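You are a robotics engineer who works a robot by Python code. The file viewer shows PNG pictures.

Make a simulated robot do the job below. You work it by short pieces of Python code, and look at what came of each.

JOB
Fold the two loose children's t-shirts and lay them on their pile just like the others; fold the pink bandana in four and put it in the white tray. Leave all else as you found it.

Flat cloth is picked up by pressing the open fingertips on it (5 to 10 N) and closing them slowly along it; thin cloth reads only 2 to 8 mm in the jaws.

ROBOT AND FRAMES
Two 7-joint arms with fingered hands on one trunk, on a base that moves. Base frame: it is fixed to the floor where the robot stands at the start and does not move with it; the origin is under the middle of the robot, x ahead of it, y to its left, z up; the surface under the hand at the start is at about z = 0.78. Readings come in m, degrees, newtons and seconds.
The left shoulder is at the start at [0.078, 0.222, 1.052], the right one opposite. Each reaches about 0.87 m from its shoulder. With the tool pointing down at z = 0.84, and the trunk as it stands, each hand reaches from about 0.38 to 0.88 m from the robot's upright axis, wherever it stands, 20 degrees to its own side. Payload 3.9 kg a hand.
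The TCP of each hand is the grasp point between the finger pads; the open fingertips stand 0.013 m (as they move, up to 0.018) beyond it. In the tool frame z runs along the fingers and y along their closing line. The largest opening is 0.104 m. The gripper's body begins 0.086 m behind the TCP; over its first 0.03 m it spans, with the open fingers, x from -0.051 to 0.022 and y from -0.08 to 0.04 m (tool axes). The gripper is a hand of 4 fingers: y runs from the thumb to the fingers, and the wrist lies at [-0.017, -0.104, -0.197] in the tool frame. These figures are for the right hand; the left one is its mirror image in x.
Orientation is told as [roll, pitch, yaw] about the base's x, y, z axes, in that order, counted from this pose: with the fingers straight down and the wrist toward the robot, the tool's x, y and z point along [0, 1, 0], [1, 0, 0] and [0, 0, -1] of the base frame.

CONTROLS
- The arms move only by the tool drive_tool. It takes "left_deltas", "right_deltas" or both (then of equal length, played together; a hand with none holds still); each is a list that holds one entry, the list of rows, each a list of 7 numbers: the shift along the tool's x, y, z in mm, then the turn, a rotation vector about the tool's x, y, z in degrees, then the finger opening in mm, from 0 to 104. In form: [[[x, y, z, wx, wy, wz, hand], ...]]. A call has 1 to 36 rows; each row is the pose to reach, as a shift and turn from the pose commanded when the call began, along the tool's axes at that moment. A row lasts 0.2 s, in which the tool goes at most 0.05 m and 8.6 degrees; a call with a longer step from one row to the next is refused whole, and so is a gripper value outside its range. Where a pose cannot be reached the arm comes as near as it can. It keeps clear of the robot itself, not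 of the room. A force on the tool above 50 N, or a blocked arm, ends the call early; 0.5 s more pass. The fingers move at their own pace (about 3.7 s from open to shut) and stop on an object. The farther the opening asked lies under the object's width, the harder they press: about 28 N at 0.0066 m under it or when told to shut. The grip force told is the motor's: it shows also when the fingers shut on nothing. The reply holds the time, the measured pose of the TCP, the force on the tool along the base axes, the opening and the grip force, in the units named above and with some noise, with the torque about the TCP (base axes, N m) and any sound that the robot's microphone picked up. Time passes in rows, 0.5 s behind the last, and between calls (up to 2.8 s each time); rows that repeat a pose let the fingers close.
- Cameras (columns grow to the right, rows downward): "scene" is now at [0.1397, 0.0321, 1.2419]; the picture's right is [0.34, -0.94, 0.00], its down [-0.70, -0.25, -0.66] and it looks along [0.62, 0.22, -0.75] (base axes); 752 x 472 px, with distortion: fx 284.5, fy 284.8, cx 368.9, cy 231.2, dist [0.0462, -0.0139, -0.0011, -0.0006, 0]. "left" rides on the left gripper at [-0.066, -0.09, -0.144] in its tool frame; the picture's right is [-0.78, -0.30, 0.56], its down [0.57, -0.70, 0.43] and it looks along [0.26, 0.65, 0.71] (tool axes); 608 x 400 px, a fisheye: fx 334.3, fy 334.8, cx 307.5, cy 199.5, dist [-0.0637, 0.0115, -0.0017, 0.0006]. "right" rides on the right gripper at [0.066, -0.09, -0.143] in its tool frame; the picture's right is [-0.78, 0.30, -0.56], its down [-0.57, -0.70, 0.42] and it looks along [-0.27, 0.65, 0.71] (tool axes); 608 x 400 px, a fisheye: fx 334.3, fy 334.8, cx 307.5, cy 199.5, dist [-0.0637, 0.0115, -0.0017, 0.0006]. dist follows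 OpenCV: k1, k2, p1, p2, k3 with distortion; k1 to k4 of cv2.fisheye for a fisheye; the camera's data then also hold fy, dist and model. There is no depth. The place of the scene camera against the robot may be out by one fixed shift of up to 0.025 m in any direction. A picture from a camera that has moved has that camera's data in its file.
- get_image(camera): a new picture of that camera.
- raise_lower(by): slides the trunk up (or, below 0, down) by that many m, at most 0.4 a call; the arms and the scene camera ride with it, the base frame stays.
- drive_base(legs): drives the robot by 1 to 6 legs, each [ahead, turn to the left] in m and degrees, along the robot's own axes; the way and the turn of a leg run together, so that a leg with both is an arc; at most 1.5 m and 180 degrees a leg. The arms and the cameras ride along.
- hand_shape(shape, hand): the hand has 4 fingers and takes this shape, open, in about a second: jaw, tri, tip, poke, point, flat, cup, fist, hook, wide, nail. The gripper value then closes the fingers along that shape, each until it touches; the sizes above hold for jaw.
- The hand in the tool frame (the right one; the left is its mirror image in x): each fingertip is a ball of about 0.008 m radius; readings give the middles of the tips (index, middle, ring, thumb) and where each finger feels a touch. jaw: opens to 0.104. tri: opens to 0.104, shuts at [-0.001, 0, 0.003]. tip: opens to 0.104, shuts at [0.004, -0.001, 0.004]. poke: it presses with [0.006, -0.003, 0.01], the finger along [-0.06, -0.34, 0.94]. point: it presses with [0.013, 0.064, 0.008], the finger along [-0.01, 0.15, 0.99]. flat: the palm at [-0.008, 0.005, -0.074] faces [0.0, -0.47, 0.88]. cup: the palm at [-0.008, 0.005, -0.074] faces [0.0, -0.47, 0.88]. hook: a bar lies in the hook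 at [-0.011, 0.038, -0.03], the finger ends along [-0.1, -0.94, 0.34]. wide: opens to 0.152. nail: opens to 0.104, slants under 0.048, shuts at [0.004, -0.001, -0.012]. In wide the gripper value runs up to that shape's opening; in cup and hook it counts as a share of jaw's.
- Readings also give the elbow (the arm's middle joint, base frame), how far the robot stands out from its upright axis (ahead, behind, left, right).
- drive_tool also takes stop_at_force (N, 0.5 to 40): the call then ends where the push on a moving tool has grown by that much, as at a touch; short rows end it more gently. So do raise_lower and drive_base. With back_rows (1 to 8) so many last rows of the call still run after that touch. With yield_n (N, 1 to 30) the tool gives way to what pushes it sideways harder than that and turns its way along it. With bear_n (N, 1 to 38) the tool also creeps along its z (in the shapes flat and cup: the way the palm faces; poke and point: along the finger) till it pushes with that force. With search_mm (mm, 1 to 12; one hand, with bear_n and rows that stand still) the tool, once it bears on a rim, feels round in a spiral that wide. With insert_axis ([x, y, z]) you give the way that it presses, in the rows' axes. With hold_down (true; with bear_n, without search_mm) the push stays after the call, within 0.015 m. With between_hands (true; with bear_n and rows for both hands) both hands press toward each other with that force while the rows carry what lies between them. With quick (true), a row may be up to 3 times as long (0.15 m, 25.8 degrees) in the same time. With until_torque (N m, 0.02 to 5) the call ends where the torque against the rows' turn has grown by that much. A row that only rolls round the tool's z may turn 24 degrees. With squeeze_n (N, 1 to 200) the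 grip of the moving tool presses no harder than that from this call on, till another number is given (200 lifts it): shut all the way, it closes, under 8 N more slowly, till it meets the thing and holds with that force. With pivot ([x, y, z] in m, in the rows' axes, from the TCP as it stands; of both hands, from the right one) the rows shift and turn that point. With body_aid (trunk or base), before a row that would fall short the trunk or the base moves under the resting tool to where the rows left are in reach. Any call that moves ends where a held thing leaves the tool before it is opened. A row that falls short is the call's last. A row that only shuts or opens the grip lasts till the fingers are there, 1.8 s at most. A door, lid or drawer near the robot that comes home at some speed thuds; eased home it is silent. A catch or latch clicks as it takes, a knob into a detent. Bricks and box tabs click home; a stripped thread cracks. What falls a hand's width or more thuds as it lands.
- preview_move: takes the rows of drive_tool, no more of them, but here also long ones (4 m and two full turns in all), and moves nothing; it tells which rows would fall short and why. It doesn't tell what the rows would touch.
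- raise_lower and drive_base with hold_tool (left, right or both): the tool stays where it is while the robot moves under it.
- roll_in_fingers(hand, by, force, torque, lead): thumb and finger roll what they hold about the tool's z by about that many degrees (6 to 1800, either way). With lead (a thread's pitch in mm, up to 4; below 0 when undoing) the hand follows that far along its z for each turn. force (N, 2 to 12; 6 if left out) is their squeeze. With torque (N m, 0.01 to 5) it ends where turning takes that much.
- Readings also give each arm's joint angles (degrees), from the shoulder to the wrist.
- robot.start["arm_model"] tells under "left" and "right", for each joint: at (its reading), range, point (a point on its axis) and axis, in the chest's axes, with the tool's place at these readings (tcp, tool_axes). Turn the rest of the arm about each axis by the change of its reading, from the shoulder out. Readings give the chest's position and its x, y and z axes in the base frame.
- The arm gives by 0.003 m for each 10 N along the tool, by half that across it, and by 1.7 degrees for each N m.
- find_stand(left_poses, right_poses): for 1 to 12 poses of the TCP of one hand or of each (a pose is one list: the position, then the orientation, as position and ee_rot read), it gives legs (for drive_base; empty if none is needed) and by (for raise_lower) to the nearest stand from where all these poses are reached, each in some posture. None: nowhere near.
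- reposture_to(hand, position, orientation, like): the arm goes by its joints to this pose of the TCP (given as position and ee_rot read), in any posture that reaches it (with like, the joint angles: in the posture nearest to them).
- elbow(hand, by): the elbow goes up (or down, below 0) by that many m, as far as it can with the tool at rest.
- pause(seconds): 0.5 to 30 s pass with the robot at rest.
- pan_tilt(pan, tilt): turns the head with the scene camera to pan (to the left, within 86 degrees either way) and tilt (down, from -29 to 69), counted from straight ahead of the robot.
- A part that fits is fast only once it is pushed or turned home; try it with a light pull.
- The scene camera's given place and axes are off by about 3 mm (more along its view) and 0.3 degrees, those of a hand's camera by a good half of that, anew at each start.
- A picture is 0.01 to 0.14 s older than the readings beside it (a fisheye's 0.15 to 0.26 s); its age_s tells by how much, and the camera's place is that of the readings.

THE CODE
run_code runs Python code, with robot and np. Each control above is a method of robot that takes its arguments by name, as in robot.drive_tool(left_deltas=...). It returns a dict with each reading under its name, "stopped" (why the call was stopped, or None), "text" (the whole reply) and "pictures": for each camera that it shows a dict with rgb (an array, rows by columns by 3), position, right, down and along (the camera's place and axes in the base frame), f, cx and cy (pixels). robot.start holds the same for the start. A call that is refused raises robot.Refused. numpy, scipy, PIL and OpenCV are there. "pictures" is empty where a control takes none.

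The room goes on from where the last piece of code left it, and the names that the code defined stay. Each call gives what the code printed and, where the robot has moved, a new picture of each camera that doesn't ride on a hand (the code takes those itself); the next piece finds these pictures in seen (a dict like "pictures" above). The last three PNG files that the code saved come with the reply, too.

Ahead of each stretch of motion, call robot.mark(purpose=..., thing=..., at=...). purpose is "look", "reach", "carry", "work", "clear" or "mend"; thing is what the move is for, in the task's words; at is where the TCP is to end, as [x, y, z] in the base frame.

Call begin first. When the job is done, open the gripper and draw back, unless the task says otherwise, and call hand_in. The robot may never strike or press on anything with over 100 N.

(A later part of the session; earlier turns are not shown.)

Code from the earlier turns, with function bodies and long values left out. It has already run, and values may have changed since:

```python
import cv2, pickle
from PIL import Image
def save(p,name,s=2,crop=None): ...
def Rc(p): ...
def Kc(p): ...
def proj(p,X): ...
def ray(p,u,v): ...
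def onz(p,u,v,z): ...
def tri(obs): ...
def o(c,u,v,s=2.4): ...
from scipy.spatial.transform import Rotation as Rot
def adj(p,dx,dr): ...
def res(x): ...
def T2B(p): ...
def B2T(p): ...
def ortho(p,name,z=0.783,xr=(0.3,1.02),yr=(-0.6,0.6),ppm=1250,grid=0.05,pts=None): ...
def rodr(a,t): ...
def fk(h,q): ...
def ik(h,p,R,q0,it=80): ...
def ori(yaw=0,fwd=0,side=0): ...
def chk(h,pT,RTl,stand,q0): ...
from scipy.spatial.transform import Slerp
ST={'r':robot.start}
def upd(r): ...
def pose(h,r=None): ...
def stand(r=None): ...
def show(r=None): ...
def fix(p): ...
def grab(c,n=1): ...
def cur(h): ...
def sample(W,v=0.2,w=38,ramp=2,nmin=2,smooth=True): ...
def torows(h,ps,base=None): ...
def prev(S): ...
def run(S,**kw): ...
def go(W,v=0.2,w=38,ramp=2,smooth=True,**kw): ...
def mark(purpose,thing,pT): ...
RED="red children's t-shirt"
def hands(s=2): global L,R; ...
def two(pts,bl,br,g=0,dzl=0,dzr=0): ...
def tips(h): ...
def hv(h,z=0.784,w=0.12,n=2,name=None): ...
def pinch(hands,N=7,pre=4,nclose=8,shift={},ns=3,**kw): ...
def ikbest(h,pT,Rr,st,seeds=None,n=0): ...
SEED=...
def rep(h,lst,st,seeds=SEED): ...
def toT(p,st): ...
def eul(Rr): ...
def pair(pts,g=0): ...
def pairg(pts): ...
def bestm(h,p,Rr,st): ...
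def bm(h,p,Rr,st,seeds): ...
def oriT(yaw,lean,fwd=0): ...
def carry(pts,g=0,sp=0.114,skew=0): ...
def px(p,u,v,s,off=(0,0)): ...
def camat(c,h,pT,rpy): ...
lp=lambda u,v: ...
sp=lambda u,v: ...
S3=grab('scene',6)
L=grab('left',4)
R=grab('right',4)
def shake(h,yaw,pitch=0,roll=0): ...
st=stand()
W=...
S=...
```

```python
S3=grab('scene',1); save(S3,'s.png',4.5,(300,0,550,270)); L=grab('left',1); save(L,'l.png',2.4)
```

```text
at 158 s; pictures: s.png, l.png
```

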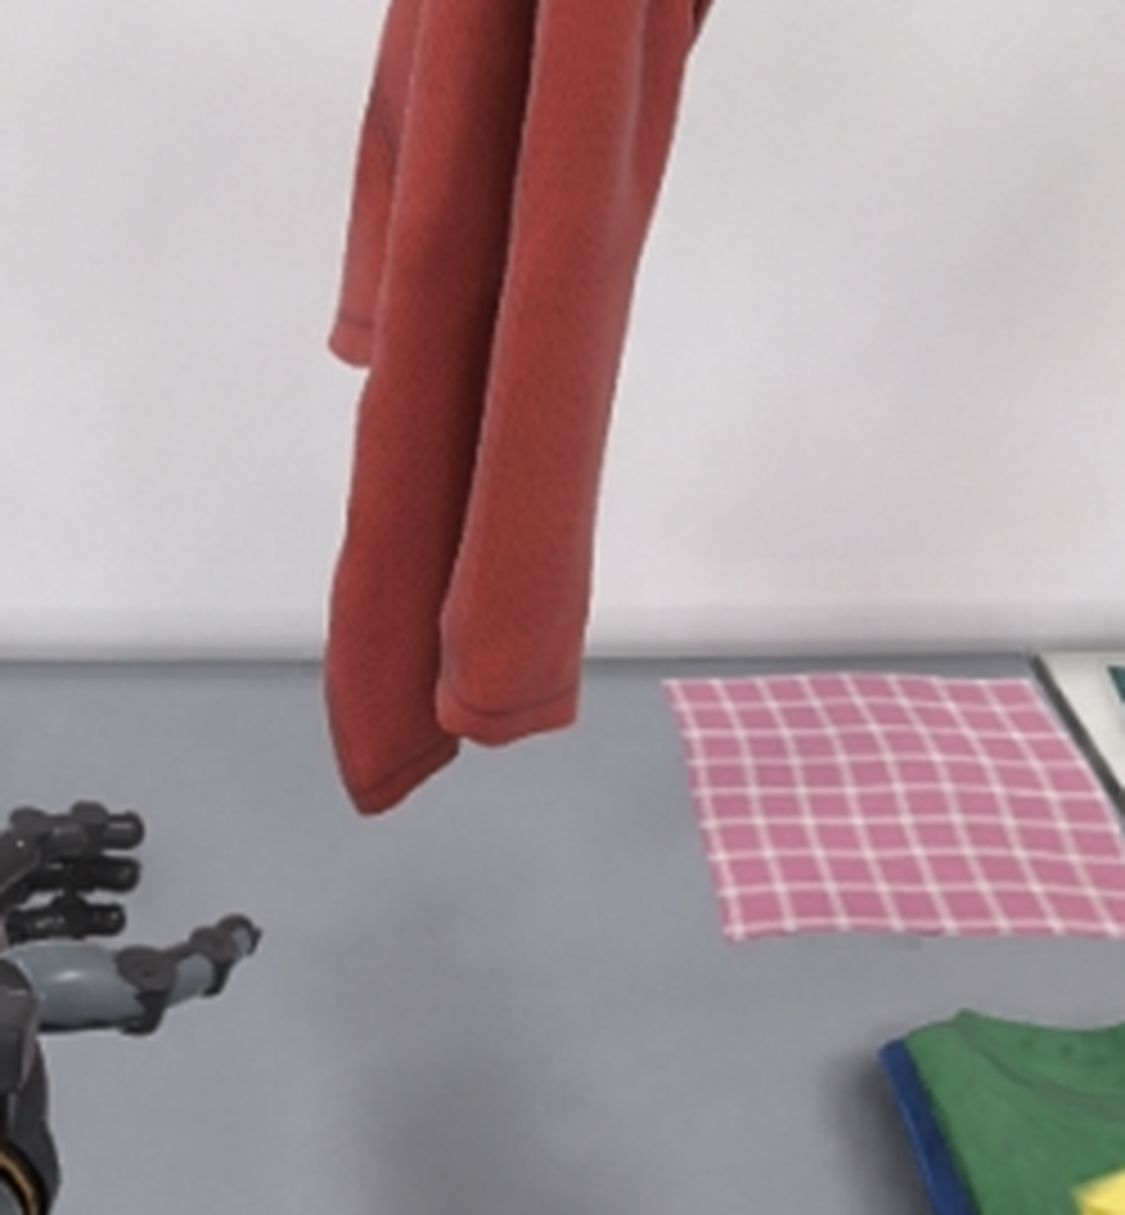

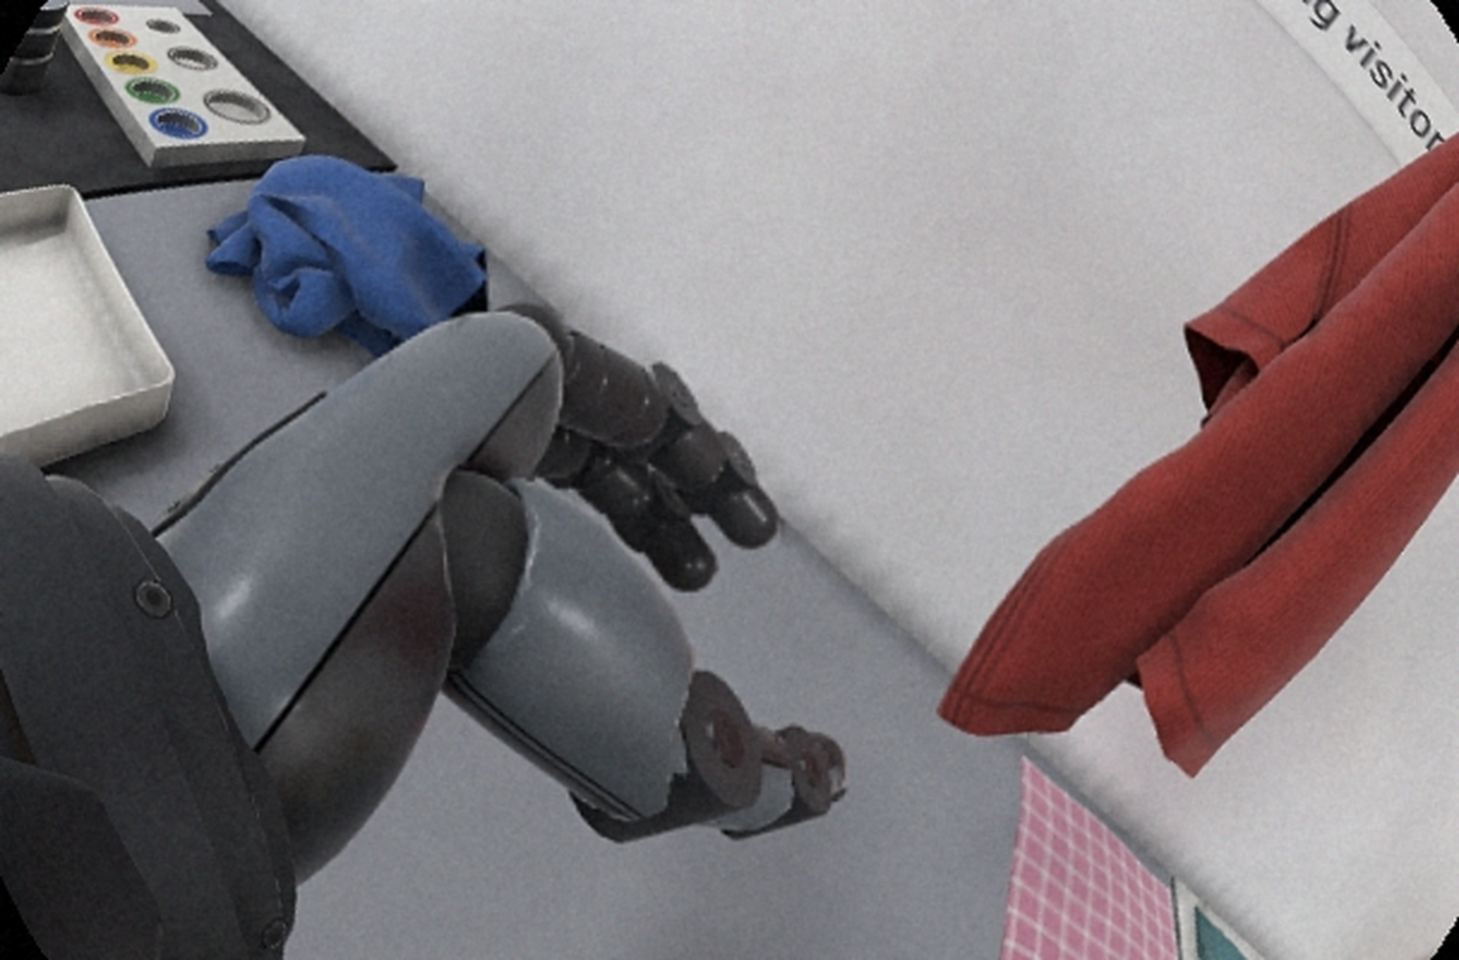

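```python
S3=grab('scene',3); L=grab('left',3); save(S3,'s.png',12,(360,120,450,195)); save(L,'l.png',7,(380,210,560,340))
sp=lambda u,v: px(S3,u,v,4.5,(300,0)); lp=lambda u,v: px(L,u,v,2.4)
for n,obs in dict(c2=[sp(368,812),lp(940,712)],a=[sp(440,722),lp(1138,660)],b=[sp(495,745),lp(1165,750)],c=[sp(575,722),lp(1190,778)],d=[sp(457,752),lp(1070,728)],sl=[sp(330,345),lp(1185,325)]).items():
    X,e=tri(obs); print(n,B2T(X),e)
```

```text
c2 [ 0.6115 -0.0286  0.9338] [0.0013, 0.0013]
a [ 0.5892 -0.0514  1.0012] [0.0053, 0.0053]
b [ 0.5789 -0.0753  0.9942] [0.0012, 0.0012]
c [ 0.603  -0.1109  0.9863] [0.0005, 0.0005]
d [ 0.6134 -0.066   0.9636] [0.0003, 0.0003]
sl [ 0.703  -0.0112  1.0886] [0.0005, 0.0005]
at 158 s; pictures: s.png, l.png
```

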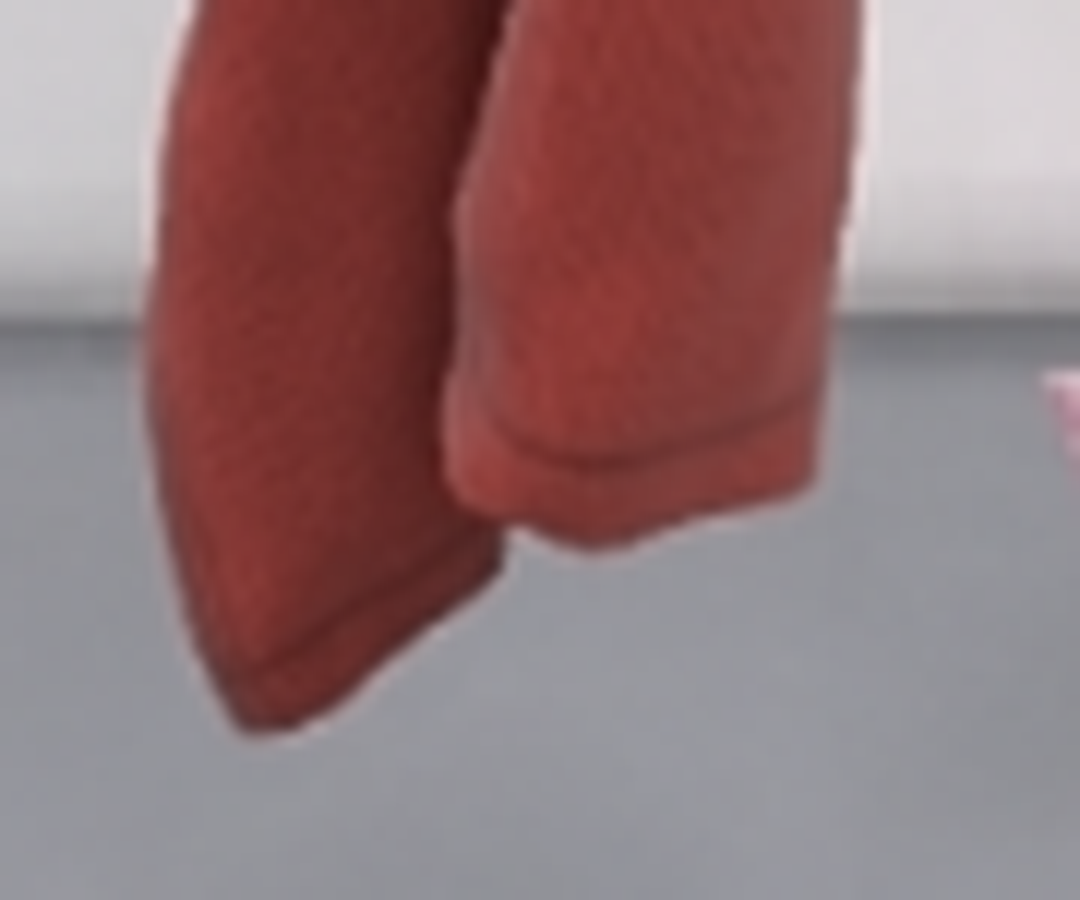

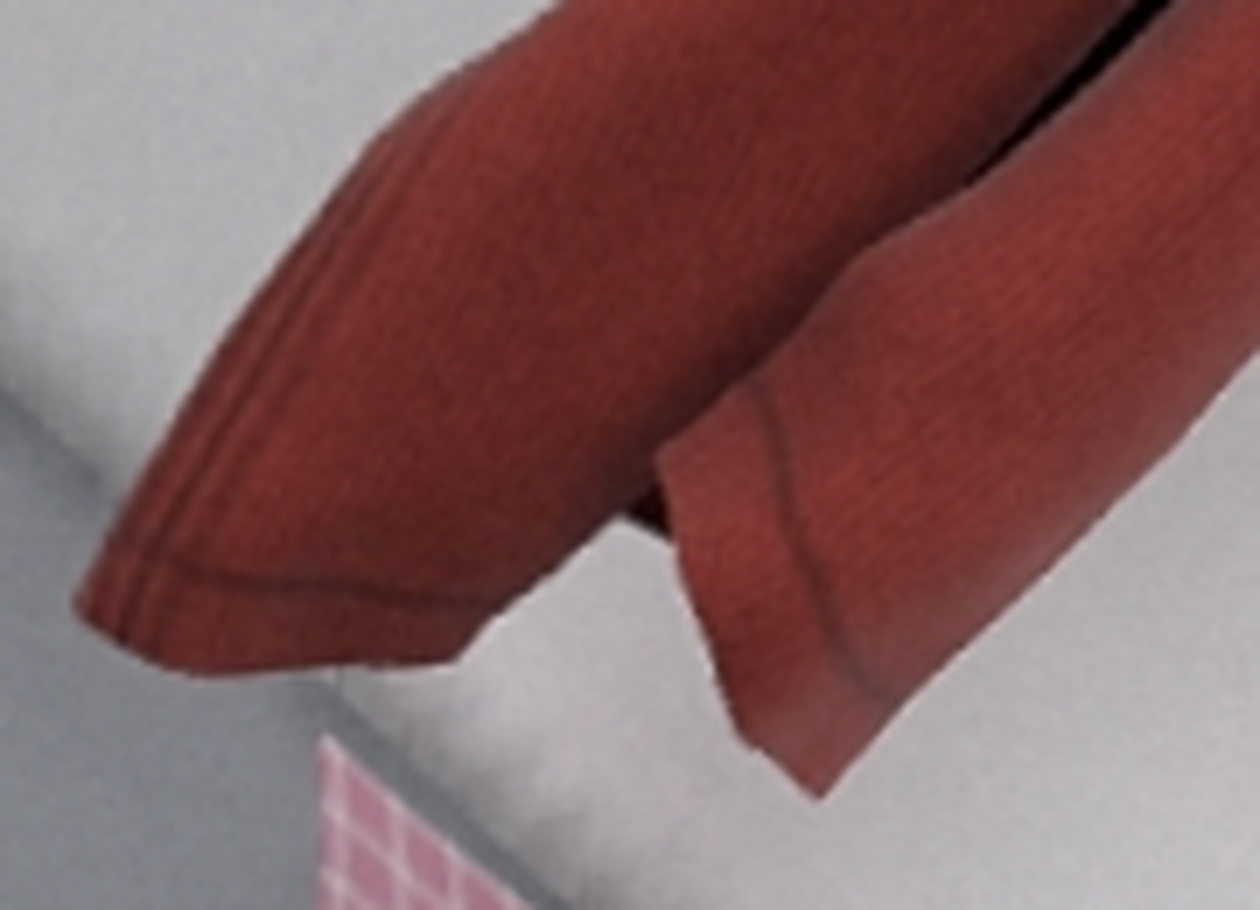

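```python
Rg=shake('left',-20,15); zt=Rg[:,2]; tg=np.array([0.603,-0.081,1.016])
W={'left':[(tg-0.055*zt+[0,0.01,-0.005],shake('left',-24,15),58),(tg,Rg,58)]}
S=sample(W,v=[0.1,0.05],ramp=1); r=prev(S)
if 'every row' in r['text']:
    mark('mend',RED,tg); run(S); show(); S3=grab('scene'); L=grab('left'); save(S3,'s.png',8,(340,100,470,210)); save(L,'l.png',2.4)
```

```text
13 rows; every row is in reach
left fingertips at the last pose, as now bent (base frame): [[0.606, 0.14, 1.025], [0.601, 0.14, 1.004], [0.592, 0.141, 0.985], [0.6, 0.073, 1.015]]
t 161.6 stopped None stand [ 0.029 -0.005  0.3    1.124]
  left [ 0.6034 -0.0803  1.0157] rpy [-75.2  -0.1  70.3] F [ 0.1  0.5 -0.5] w 0.0582 gf 0.1 q [ 34.  -1. -55.  96. -50. -96. 150.]
  right [ 0.6392 -0.0899  1.3608] rpy [ -1.3 -45.4   6.8] F [ 0.  -0.5 -1.4] w 0.0019 gf 28.2 q [-24. 146.  57. 108.  61. -44.  86.]
   left joints allow a turn about the tool's z of [280.0, -10.0]
at 162 s; pictures: scene, s.png, l.png
```

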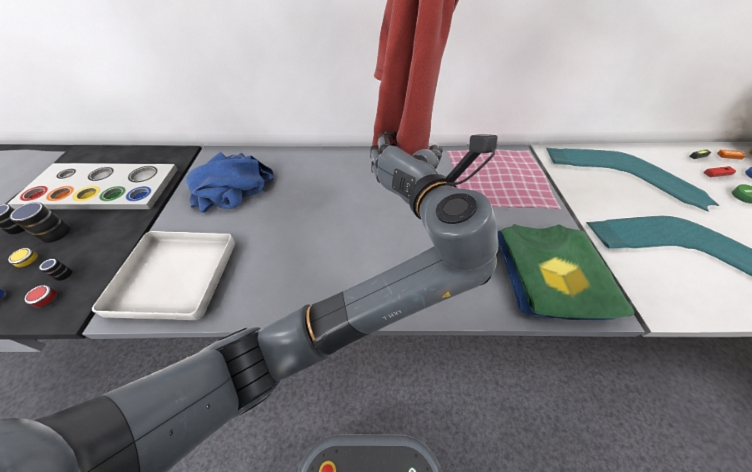

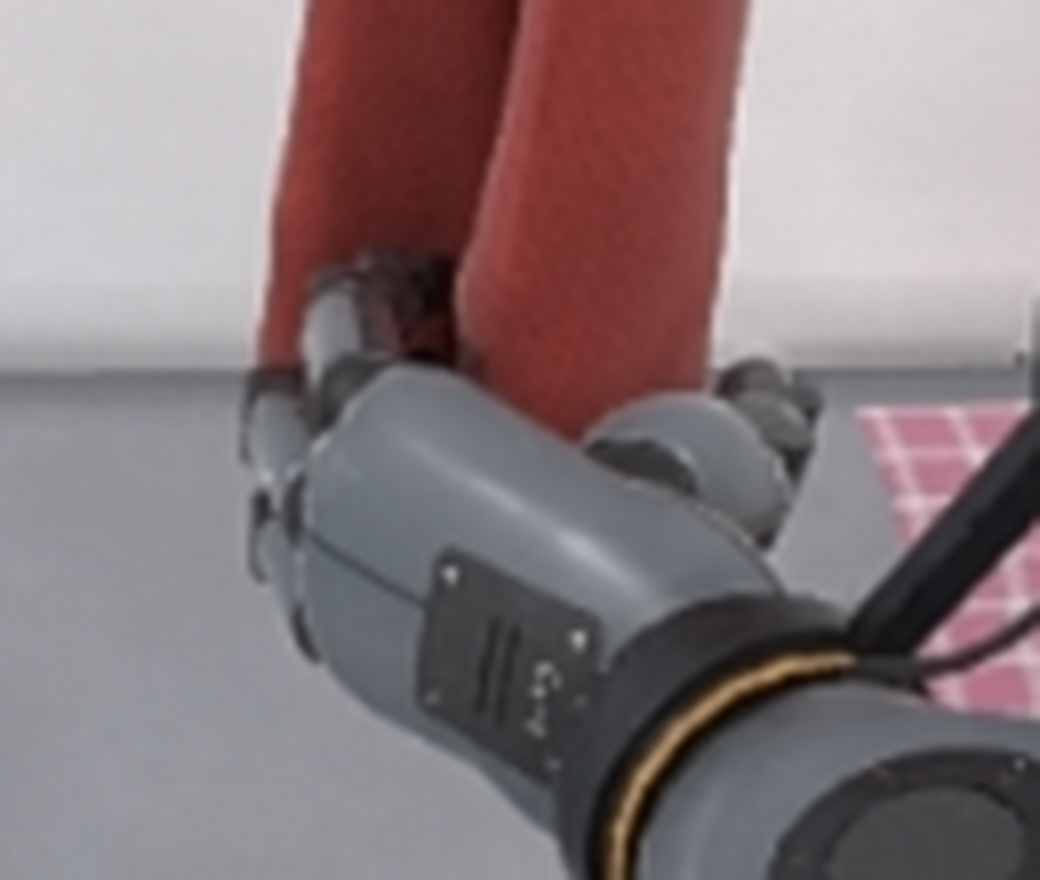

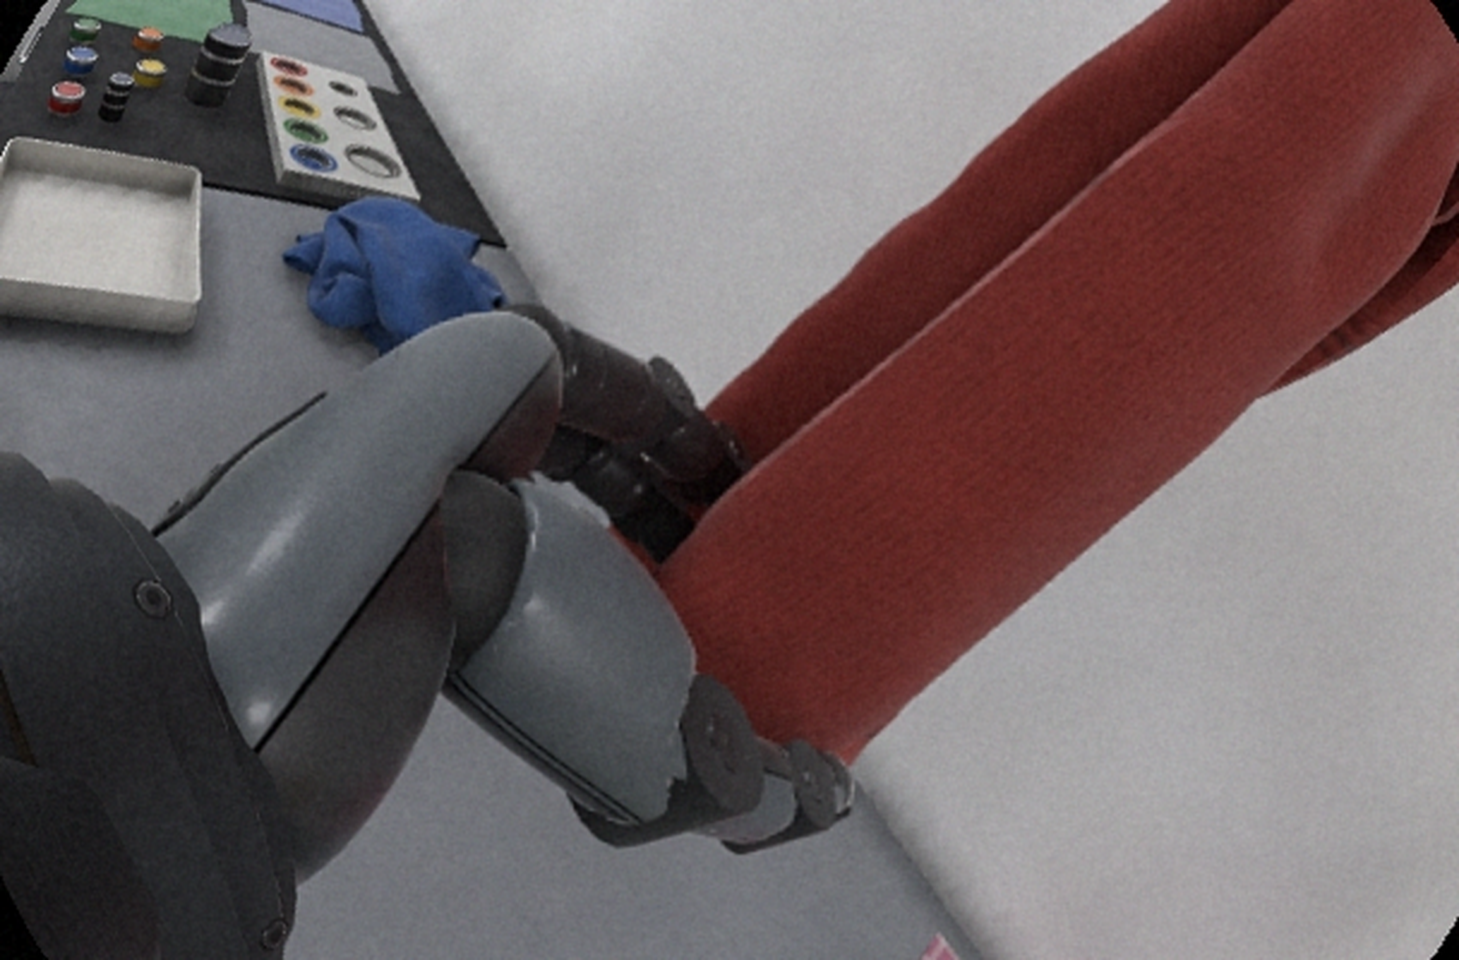

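```python
p,Rr=pose('left')
go({'left':[(p+0.004*Rr[:,2],Rr,0)]},ramp=0); show(); L=grab('left'); save(L,'l.png',2)
def arc2(n=5,d0=None,d1=0.35,c1=(0.47,0.0,1.16),RL=None,RR=None):
    pl,Rl=pose('left'); pr,Rr=pose('right'); c0=(pl+pr)/2; v0=pl-pr; d0=np.linalg.norm(v0); v0/=d0; v1=np.array([0,1.,0])
    ax=np.cross(v0,v1); ang=np.arctan2(np.linalg.norm(ax),v0@v1); ax/=np.linalg.norm(ax)
    W={'left':[],'right':[]}
    for s_ in np.linspace(0,1,n+1)[1:]:
        v=rodr(ax,ang*s_)@v0*(d0+(d1-d0)*s_-0.02*np.sin(np.pi*s_)); c=c0+(np.array(c1)-c0)*s_
        W['left'].append((c+v/2,Slerp([0,1],Rot.from_matrix([Rl,RL]))(s_).as_matrix(),0)); W['right'].append((c-v/2,Slerp([0,1],Rot.from_matrix([Rr,RR]))(s_).as_matrix(),0))
    return W
W=arc2(d1=0.345,c1=(0.52,0.0,1.15),RL=ori(0,0),RR=ori(0,0)); S=sample(W,v=0.14,w=32,ramp=2); r=prev(S)
```

```text
t 165.8 stopped None stand [ 0.029 -0.005  0.3    1.124]
  left [ 0.6072 -0.0816  1.0149] rpy [-75.2  -0.1  70.2] F [ 0.2  0.4 -0.8] w 0.0083 gf 27.9 q [ 34.  -2. -55.  95. -50. -95. 150.]
  right [ 0.6393 -0.0899  1.3606] rpy [ -1.3 -45.4   6.8] F [-0.1 -0.5 -1.4] w 0.0019 gf 27.8 q [-24. 146.  57. 108.  61. -44.  86.]
   left joints allow a turn about the tool's z of [290.0, -10.0]
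17 rows; every row is in reach
left fingertips at the last pose, as now bent (base frame): [[0.456, 0.319, 1.147], [0.45, 0.337, 1.146], [0.439, 0.353, 1.15], [0.439, 0.321, 1.15]]
right fingertips at the last pose, as now bent (base frame): [[0.556, 0.007, 1.145], [0.561, -0.011, 1.145], [0.561, -0.031, 1.149], [0.542, -0.006, 1.149]]
at 167 s; pictures: scene, l.png
```

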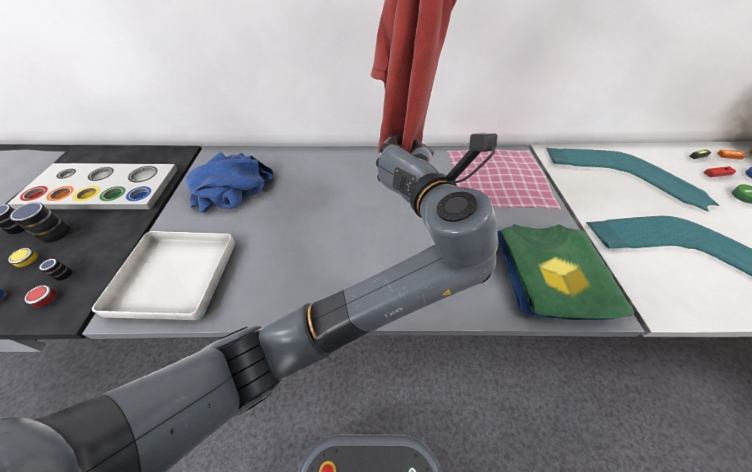

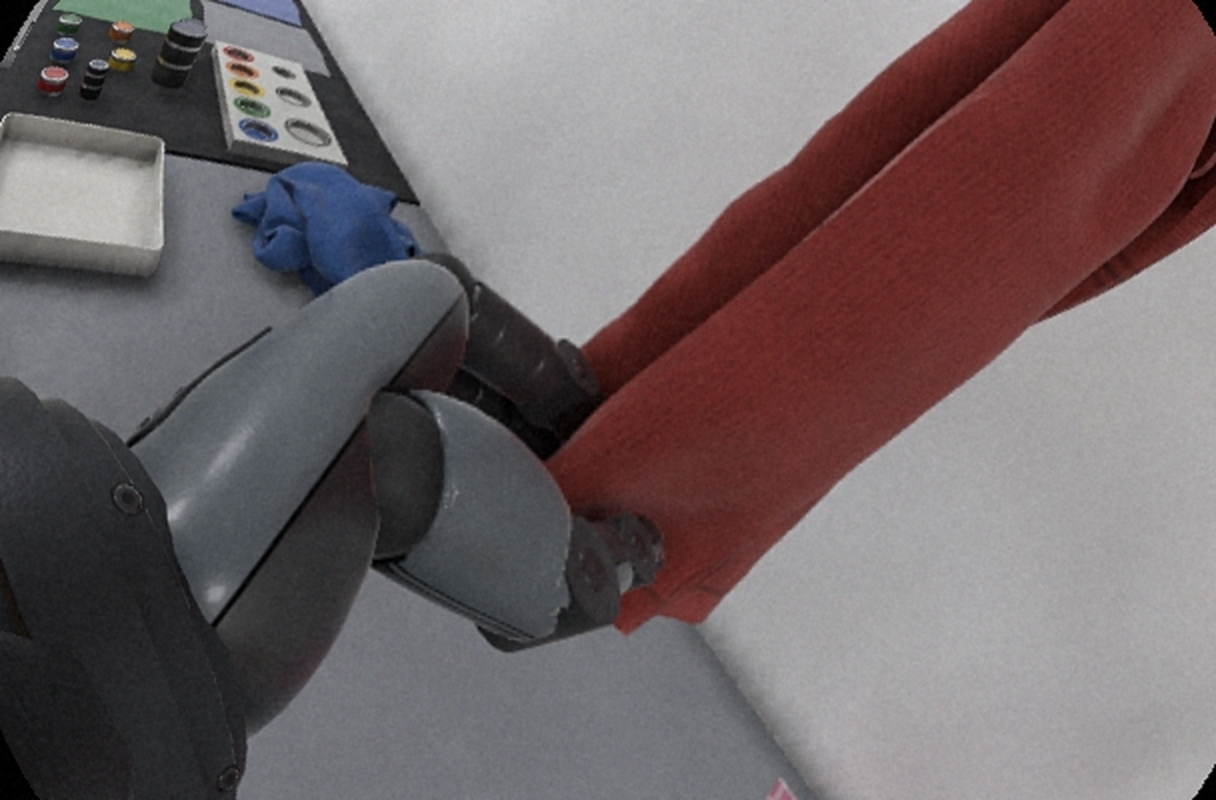

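```python
show()
p=grab('scene',2); save(p,'s.png',2)
hands(1.5)
```

```text
t 165.8 stopped None stand [ 0.029 -0.005  0.3    1.124]
  left [ 0.6072 -0.0816  1.0149] rpy [-75.2  -0.1  70.2] F [ 0.2  0.4 -0.8] w 0.0083 gf 27.9 q [ 34.  -2. -55.  95. -50. -95. 150.]
  right [ 0.6393 -0.0899  1.3606] rpy [ -1.3 -45.4   6.8] F [-0.1 -0.5 -1.4] w 0.0019 gf 27.8 q [-24. 146.  57. 108.  61. -44.  86.]
   left joints allow a turn about the tool's z of [290.0, -10.0]
at 167 s; pictures: s.png, l.png, r.png
```

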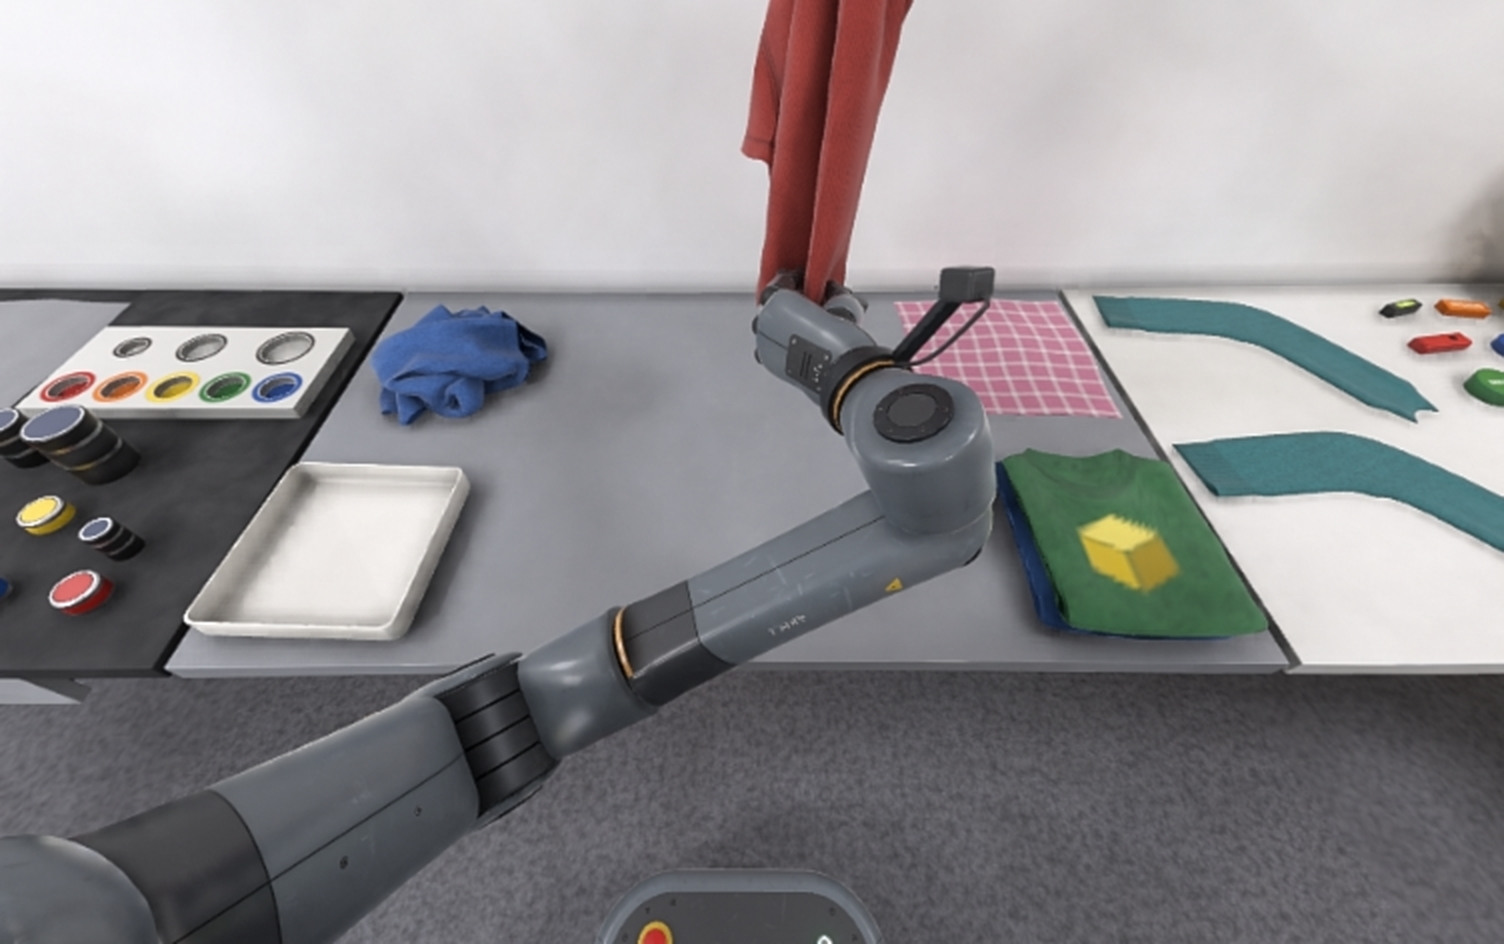

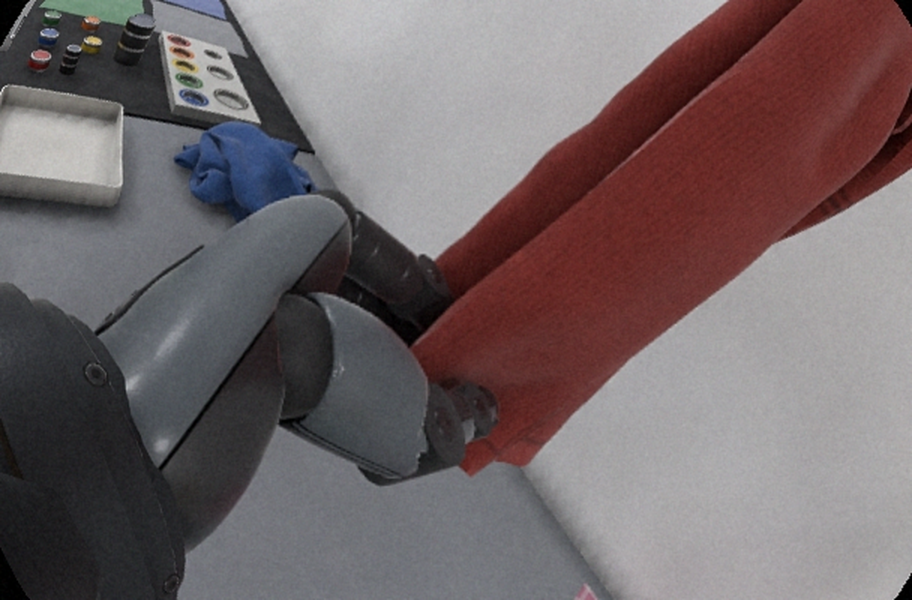

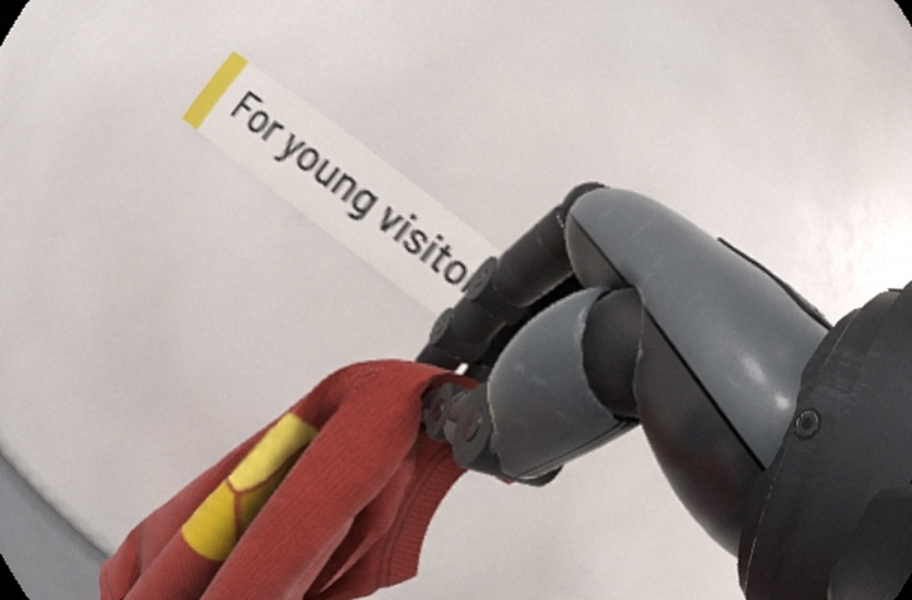

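```python
W=arc2(d1=0.345,c1=(0.52,0,1.15),RL=ori(0,0),RR=ori(0,0)); S=sample(W,v=0.14,w=32,ramp=2)
r=prev(S)
if 'every row' in r['text']:
    mark('mend',RED,W['left'][-1][0]); run(S); show()
    p=grab('scene',2); save(p,'s.png',2); hands(1.5)
```

```text
17 rows; every row is in reach
left fingertips at the last pose, as now bent (base frame): [[0.456, 0.319, 1.147], [0.45, 0.337, 1.146], [0.439, 0.353, 1.15], [0.439, 0.321, 1.15]]
right fingertips at the last pose, as now bent (base frame): [[0.556, 0.007, 1.145], [0.561, -0.011, 1.145], [0.561, -0.031, 1.149], [0.542, -0.006, 1.149]]
t 171.3 stopped None stand [ 0.029 -0.004  0.3    1.125]
  left [0.5196 0.172  1.1496] rpy [0.  0.2 0. ] F [ 0.1  0.1 -0.7] w 0.0061 gf 28.0 q [  58.   60.  -15.  131.   70. -115.   62.]
  right [ 0.5193 -0.1709  1.1497] rpy [0.4 0.2 0. ] F [-0.4 -0.1 -0.5] w 0.0013 gf 28.1 q [-22. 132.  55. 126. 104. -66.  64.]
   left joints allow a turn about the tool's z of [150.0, -140.0]
   right joints allow a turn about the tool's z of [50.0, -110.0]
at 172 s; pictures: scene, s.png, l.png, r.png
```

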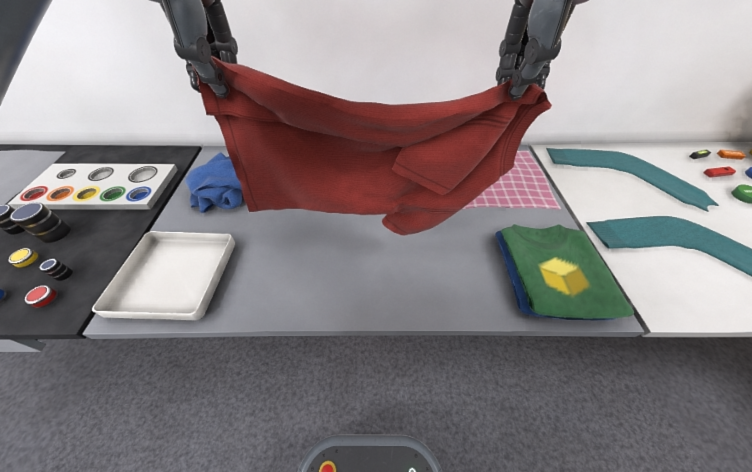

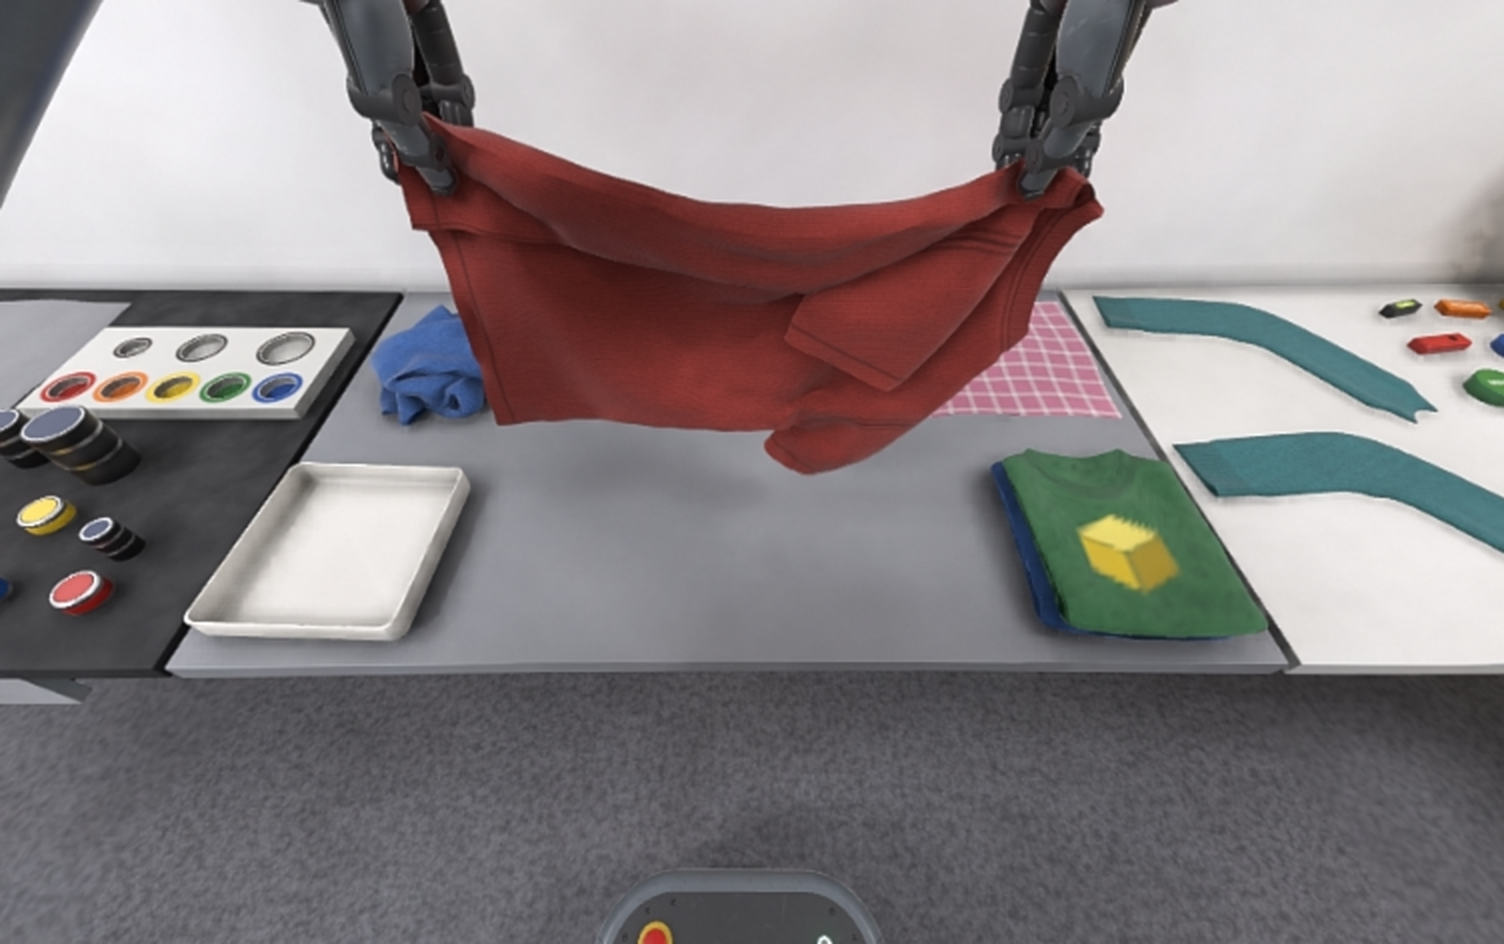

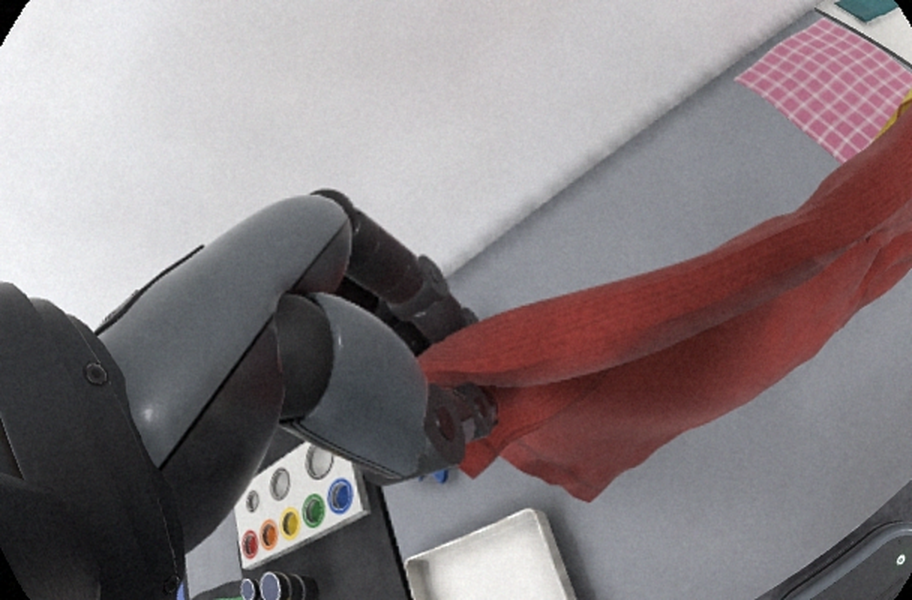

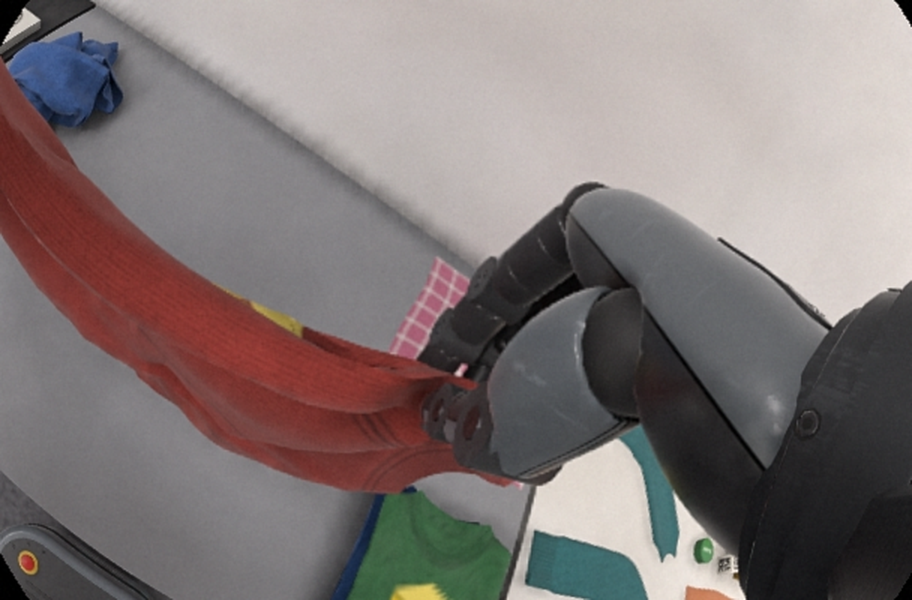

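```python
def vortho(p,name,a=0.52,zr=(0.75,1.25),yr=(-0.35,0.35),ppm=1800,grid=0.05):
    H=int((zr[1]-zr[0])*ppm); W=int((yr[1]-yr[0])*ppm)
    zs=zr[1]-(np.arange(H)+.5)/ppm; ys=yr[1]-(np.arange(W)+.5)/ppm
    X=T2B(np.stack([np.full((H,W),a),np.repeat(ys[None],H,0),np.repeat(zs[:,None],W,1)],-1))
    uv=proj(p,X).astype(np.float32)
    im=cv2.remap(np.ascontiguousarray(p['rgb']),uv[...,0],uv[...,1],cv2.INTER_CUBIC).copy()
    for x in np.arange(np.ceil(zr[0]/grid)*grid,zr[1],grid):
        r=int((zr[1]-x)*ppm); im[r:r+1,::6]=(255,255,0); cv2.putText(im,'%.2f'%x,(2,r-2),0,0.45,(0,0,255),1)
    for y in np.arange(np.ceil(yr[0]/grid)*grid,yr[1],grid):
        c=int((yr[1]-y)*ppm); im[::6,c:c+1]=(255,255,0); cv2.putText(im,'%.2f'%y,(c+2,12),0,0.45,(0,0,255),1)
    Image.fromarray(im).save(name); return im
p=grab('scene',3); vortho(p,'v.png',a=0.52);
```

```text
at 172 s; pictures: v.png
```

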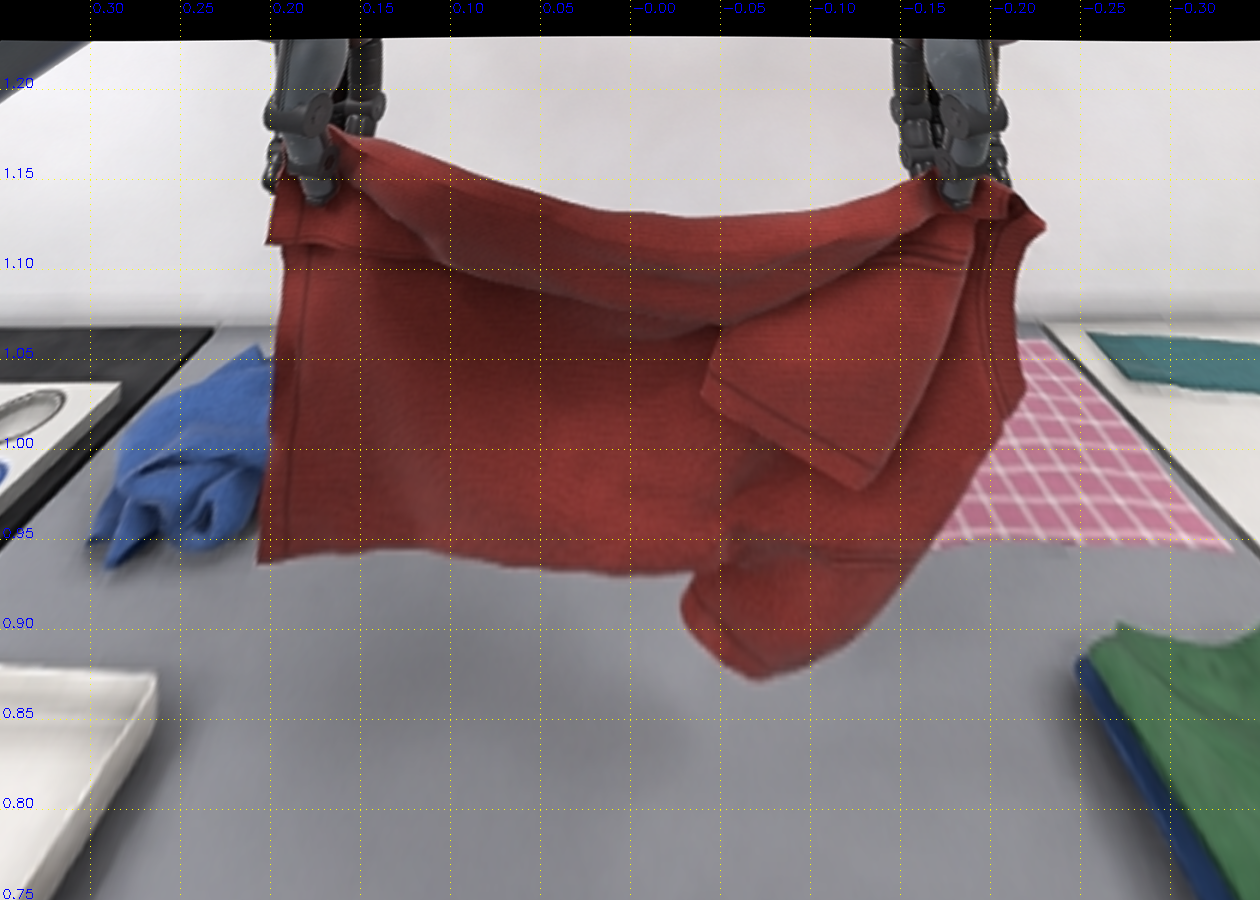

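```python
def both(pts,bc=0.025,d=0.357,g=0):
    return {'left':[((a,bc+d/2,z),ori(0,f),g) for a,z,f in pts],'right':[((a,bc-d/2,z+0.002),ori(0,f),g) for a,z,f in pts]}
W1=both([(0.46,1.14,0),(0.42,1.10,-3)])
W=both([(0.46,1.14,0),(0.42,1.10,-3),(0.445,1.05,-5),(0.60,0.905,-14),(0.735,0.812,-22)])
S=sample(W,v=0.11,ramp=2); r=prev(S)
```

```text
27 rows; left hand would fall short: row 5, 6, 7, 8, 9, 10, 11, 12 (row 5: joint 4, 6 at its end (1 is at the shoulder); short by 0.012 m and 0.0 degrees; another posture of the arm reaches the last pose; with body_aid the robot looks for a place from which the rows are in reach)
right hand would fall short: row 7, 8, 9, 18, 19, 20, 21, 22, 23, 24, 25, 26, 27 (row 7: joint 4 at its end (1 is at the shoulder); short by 0.02 m and 1.0 degrees; another posture of the arm reaches the last pose; with body_aid the robot looks for a place from which the rows are in reach)
left fingertips at the last pose, as now bent (base frame): [[0.649, 0.413, 0.806], [0.643, 0.431, 0.805], [0.634, 0.448, 0.81], [0.635, 0.416, 0.814]]
right fingertips at the last pose, as now bent (base frame): [[0.753, 0.087, 0.805], [0.759, 0.069, 0.805], [0.76, 0.05, 0.812], [0.743, 0.075, 0.815]]
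at 172 s; pictures: scene
```

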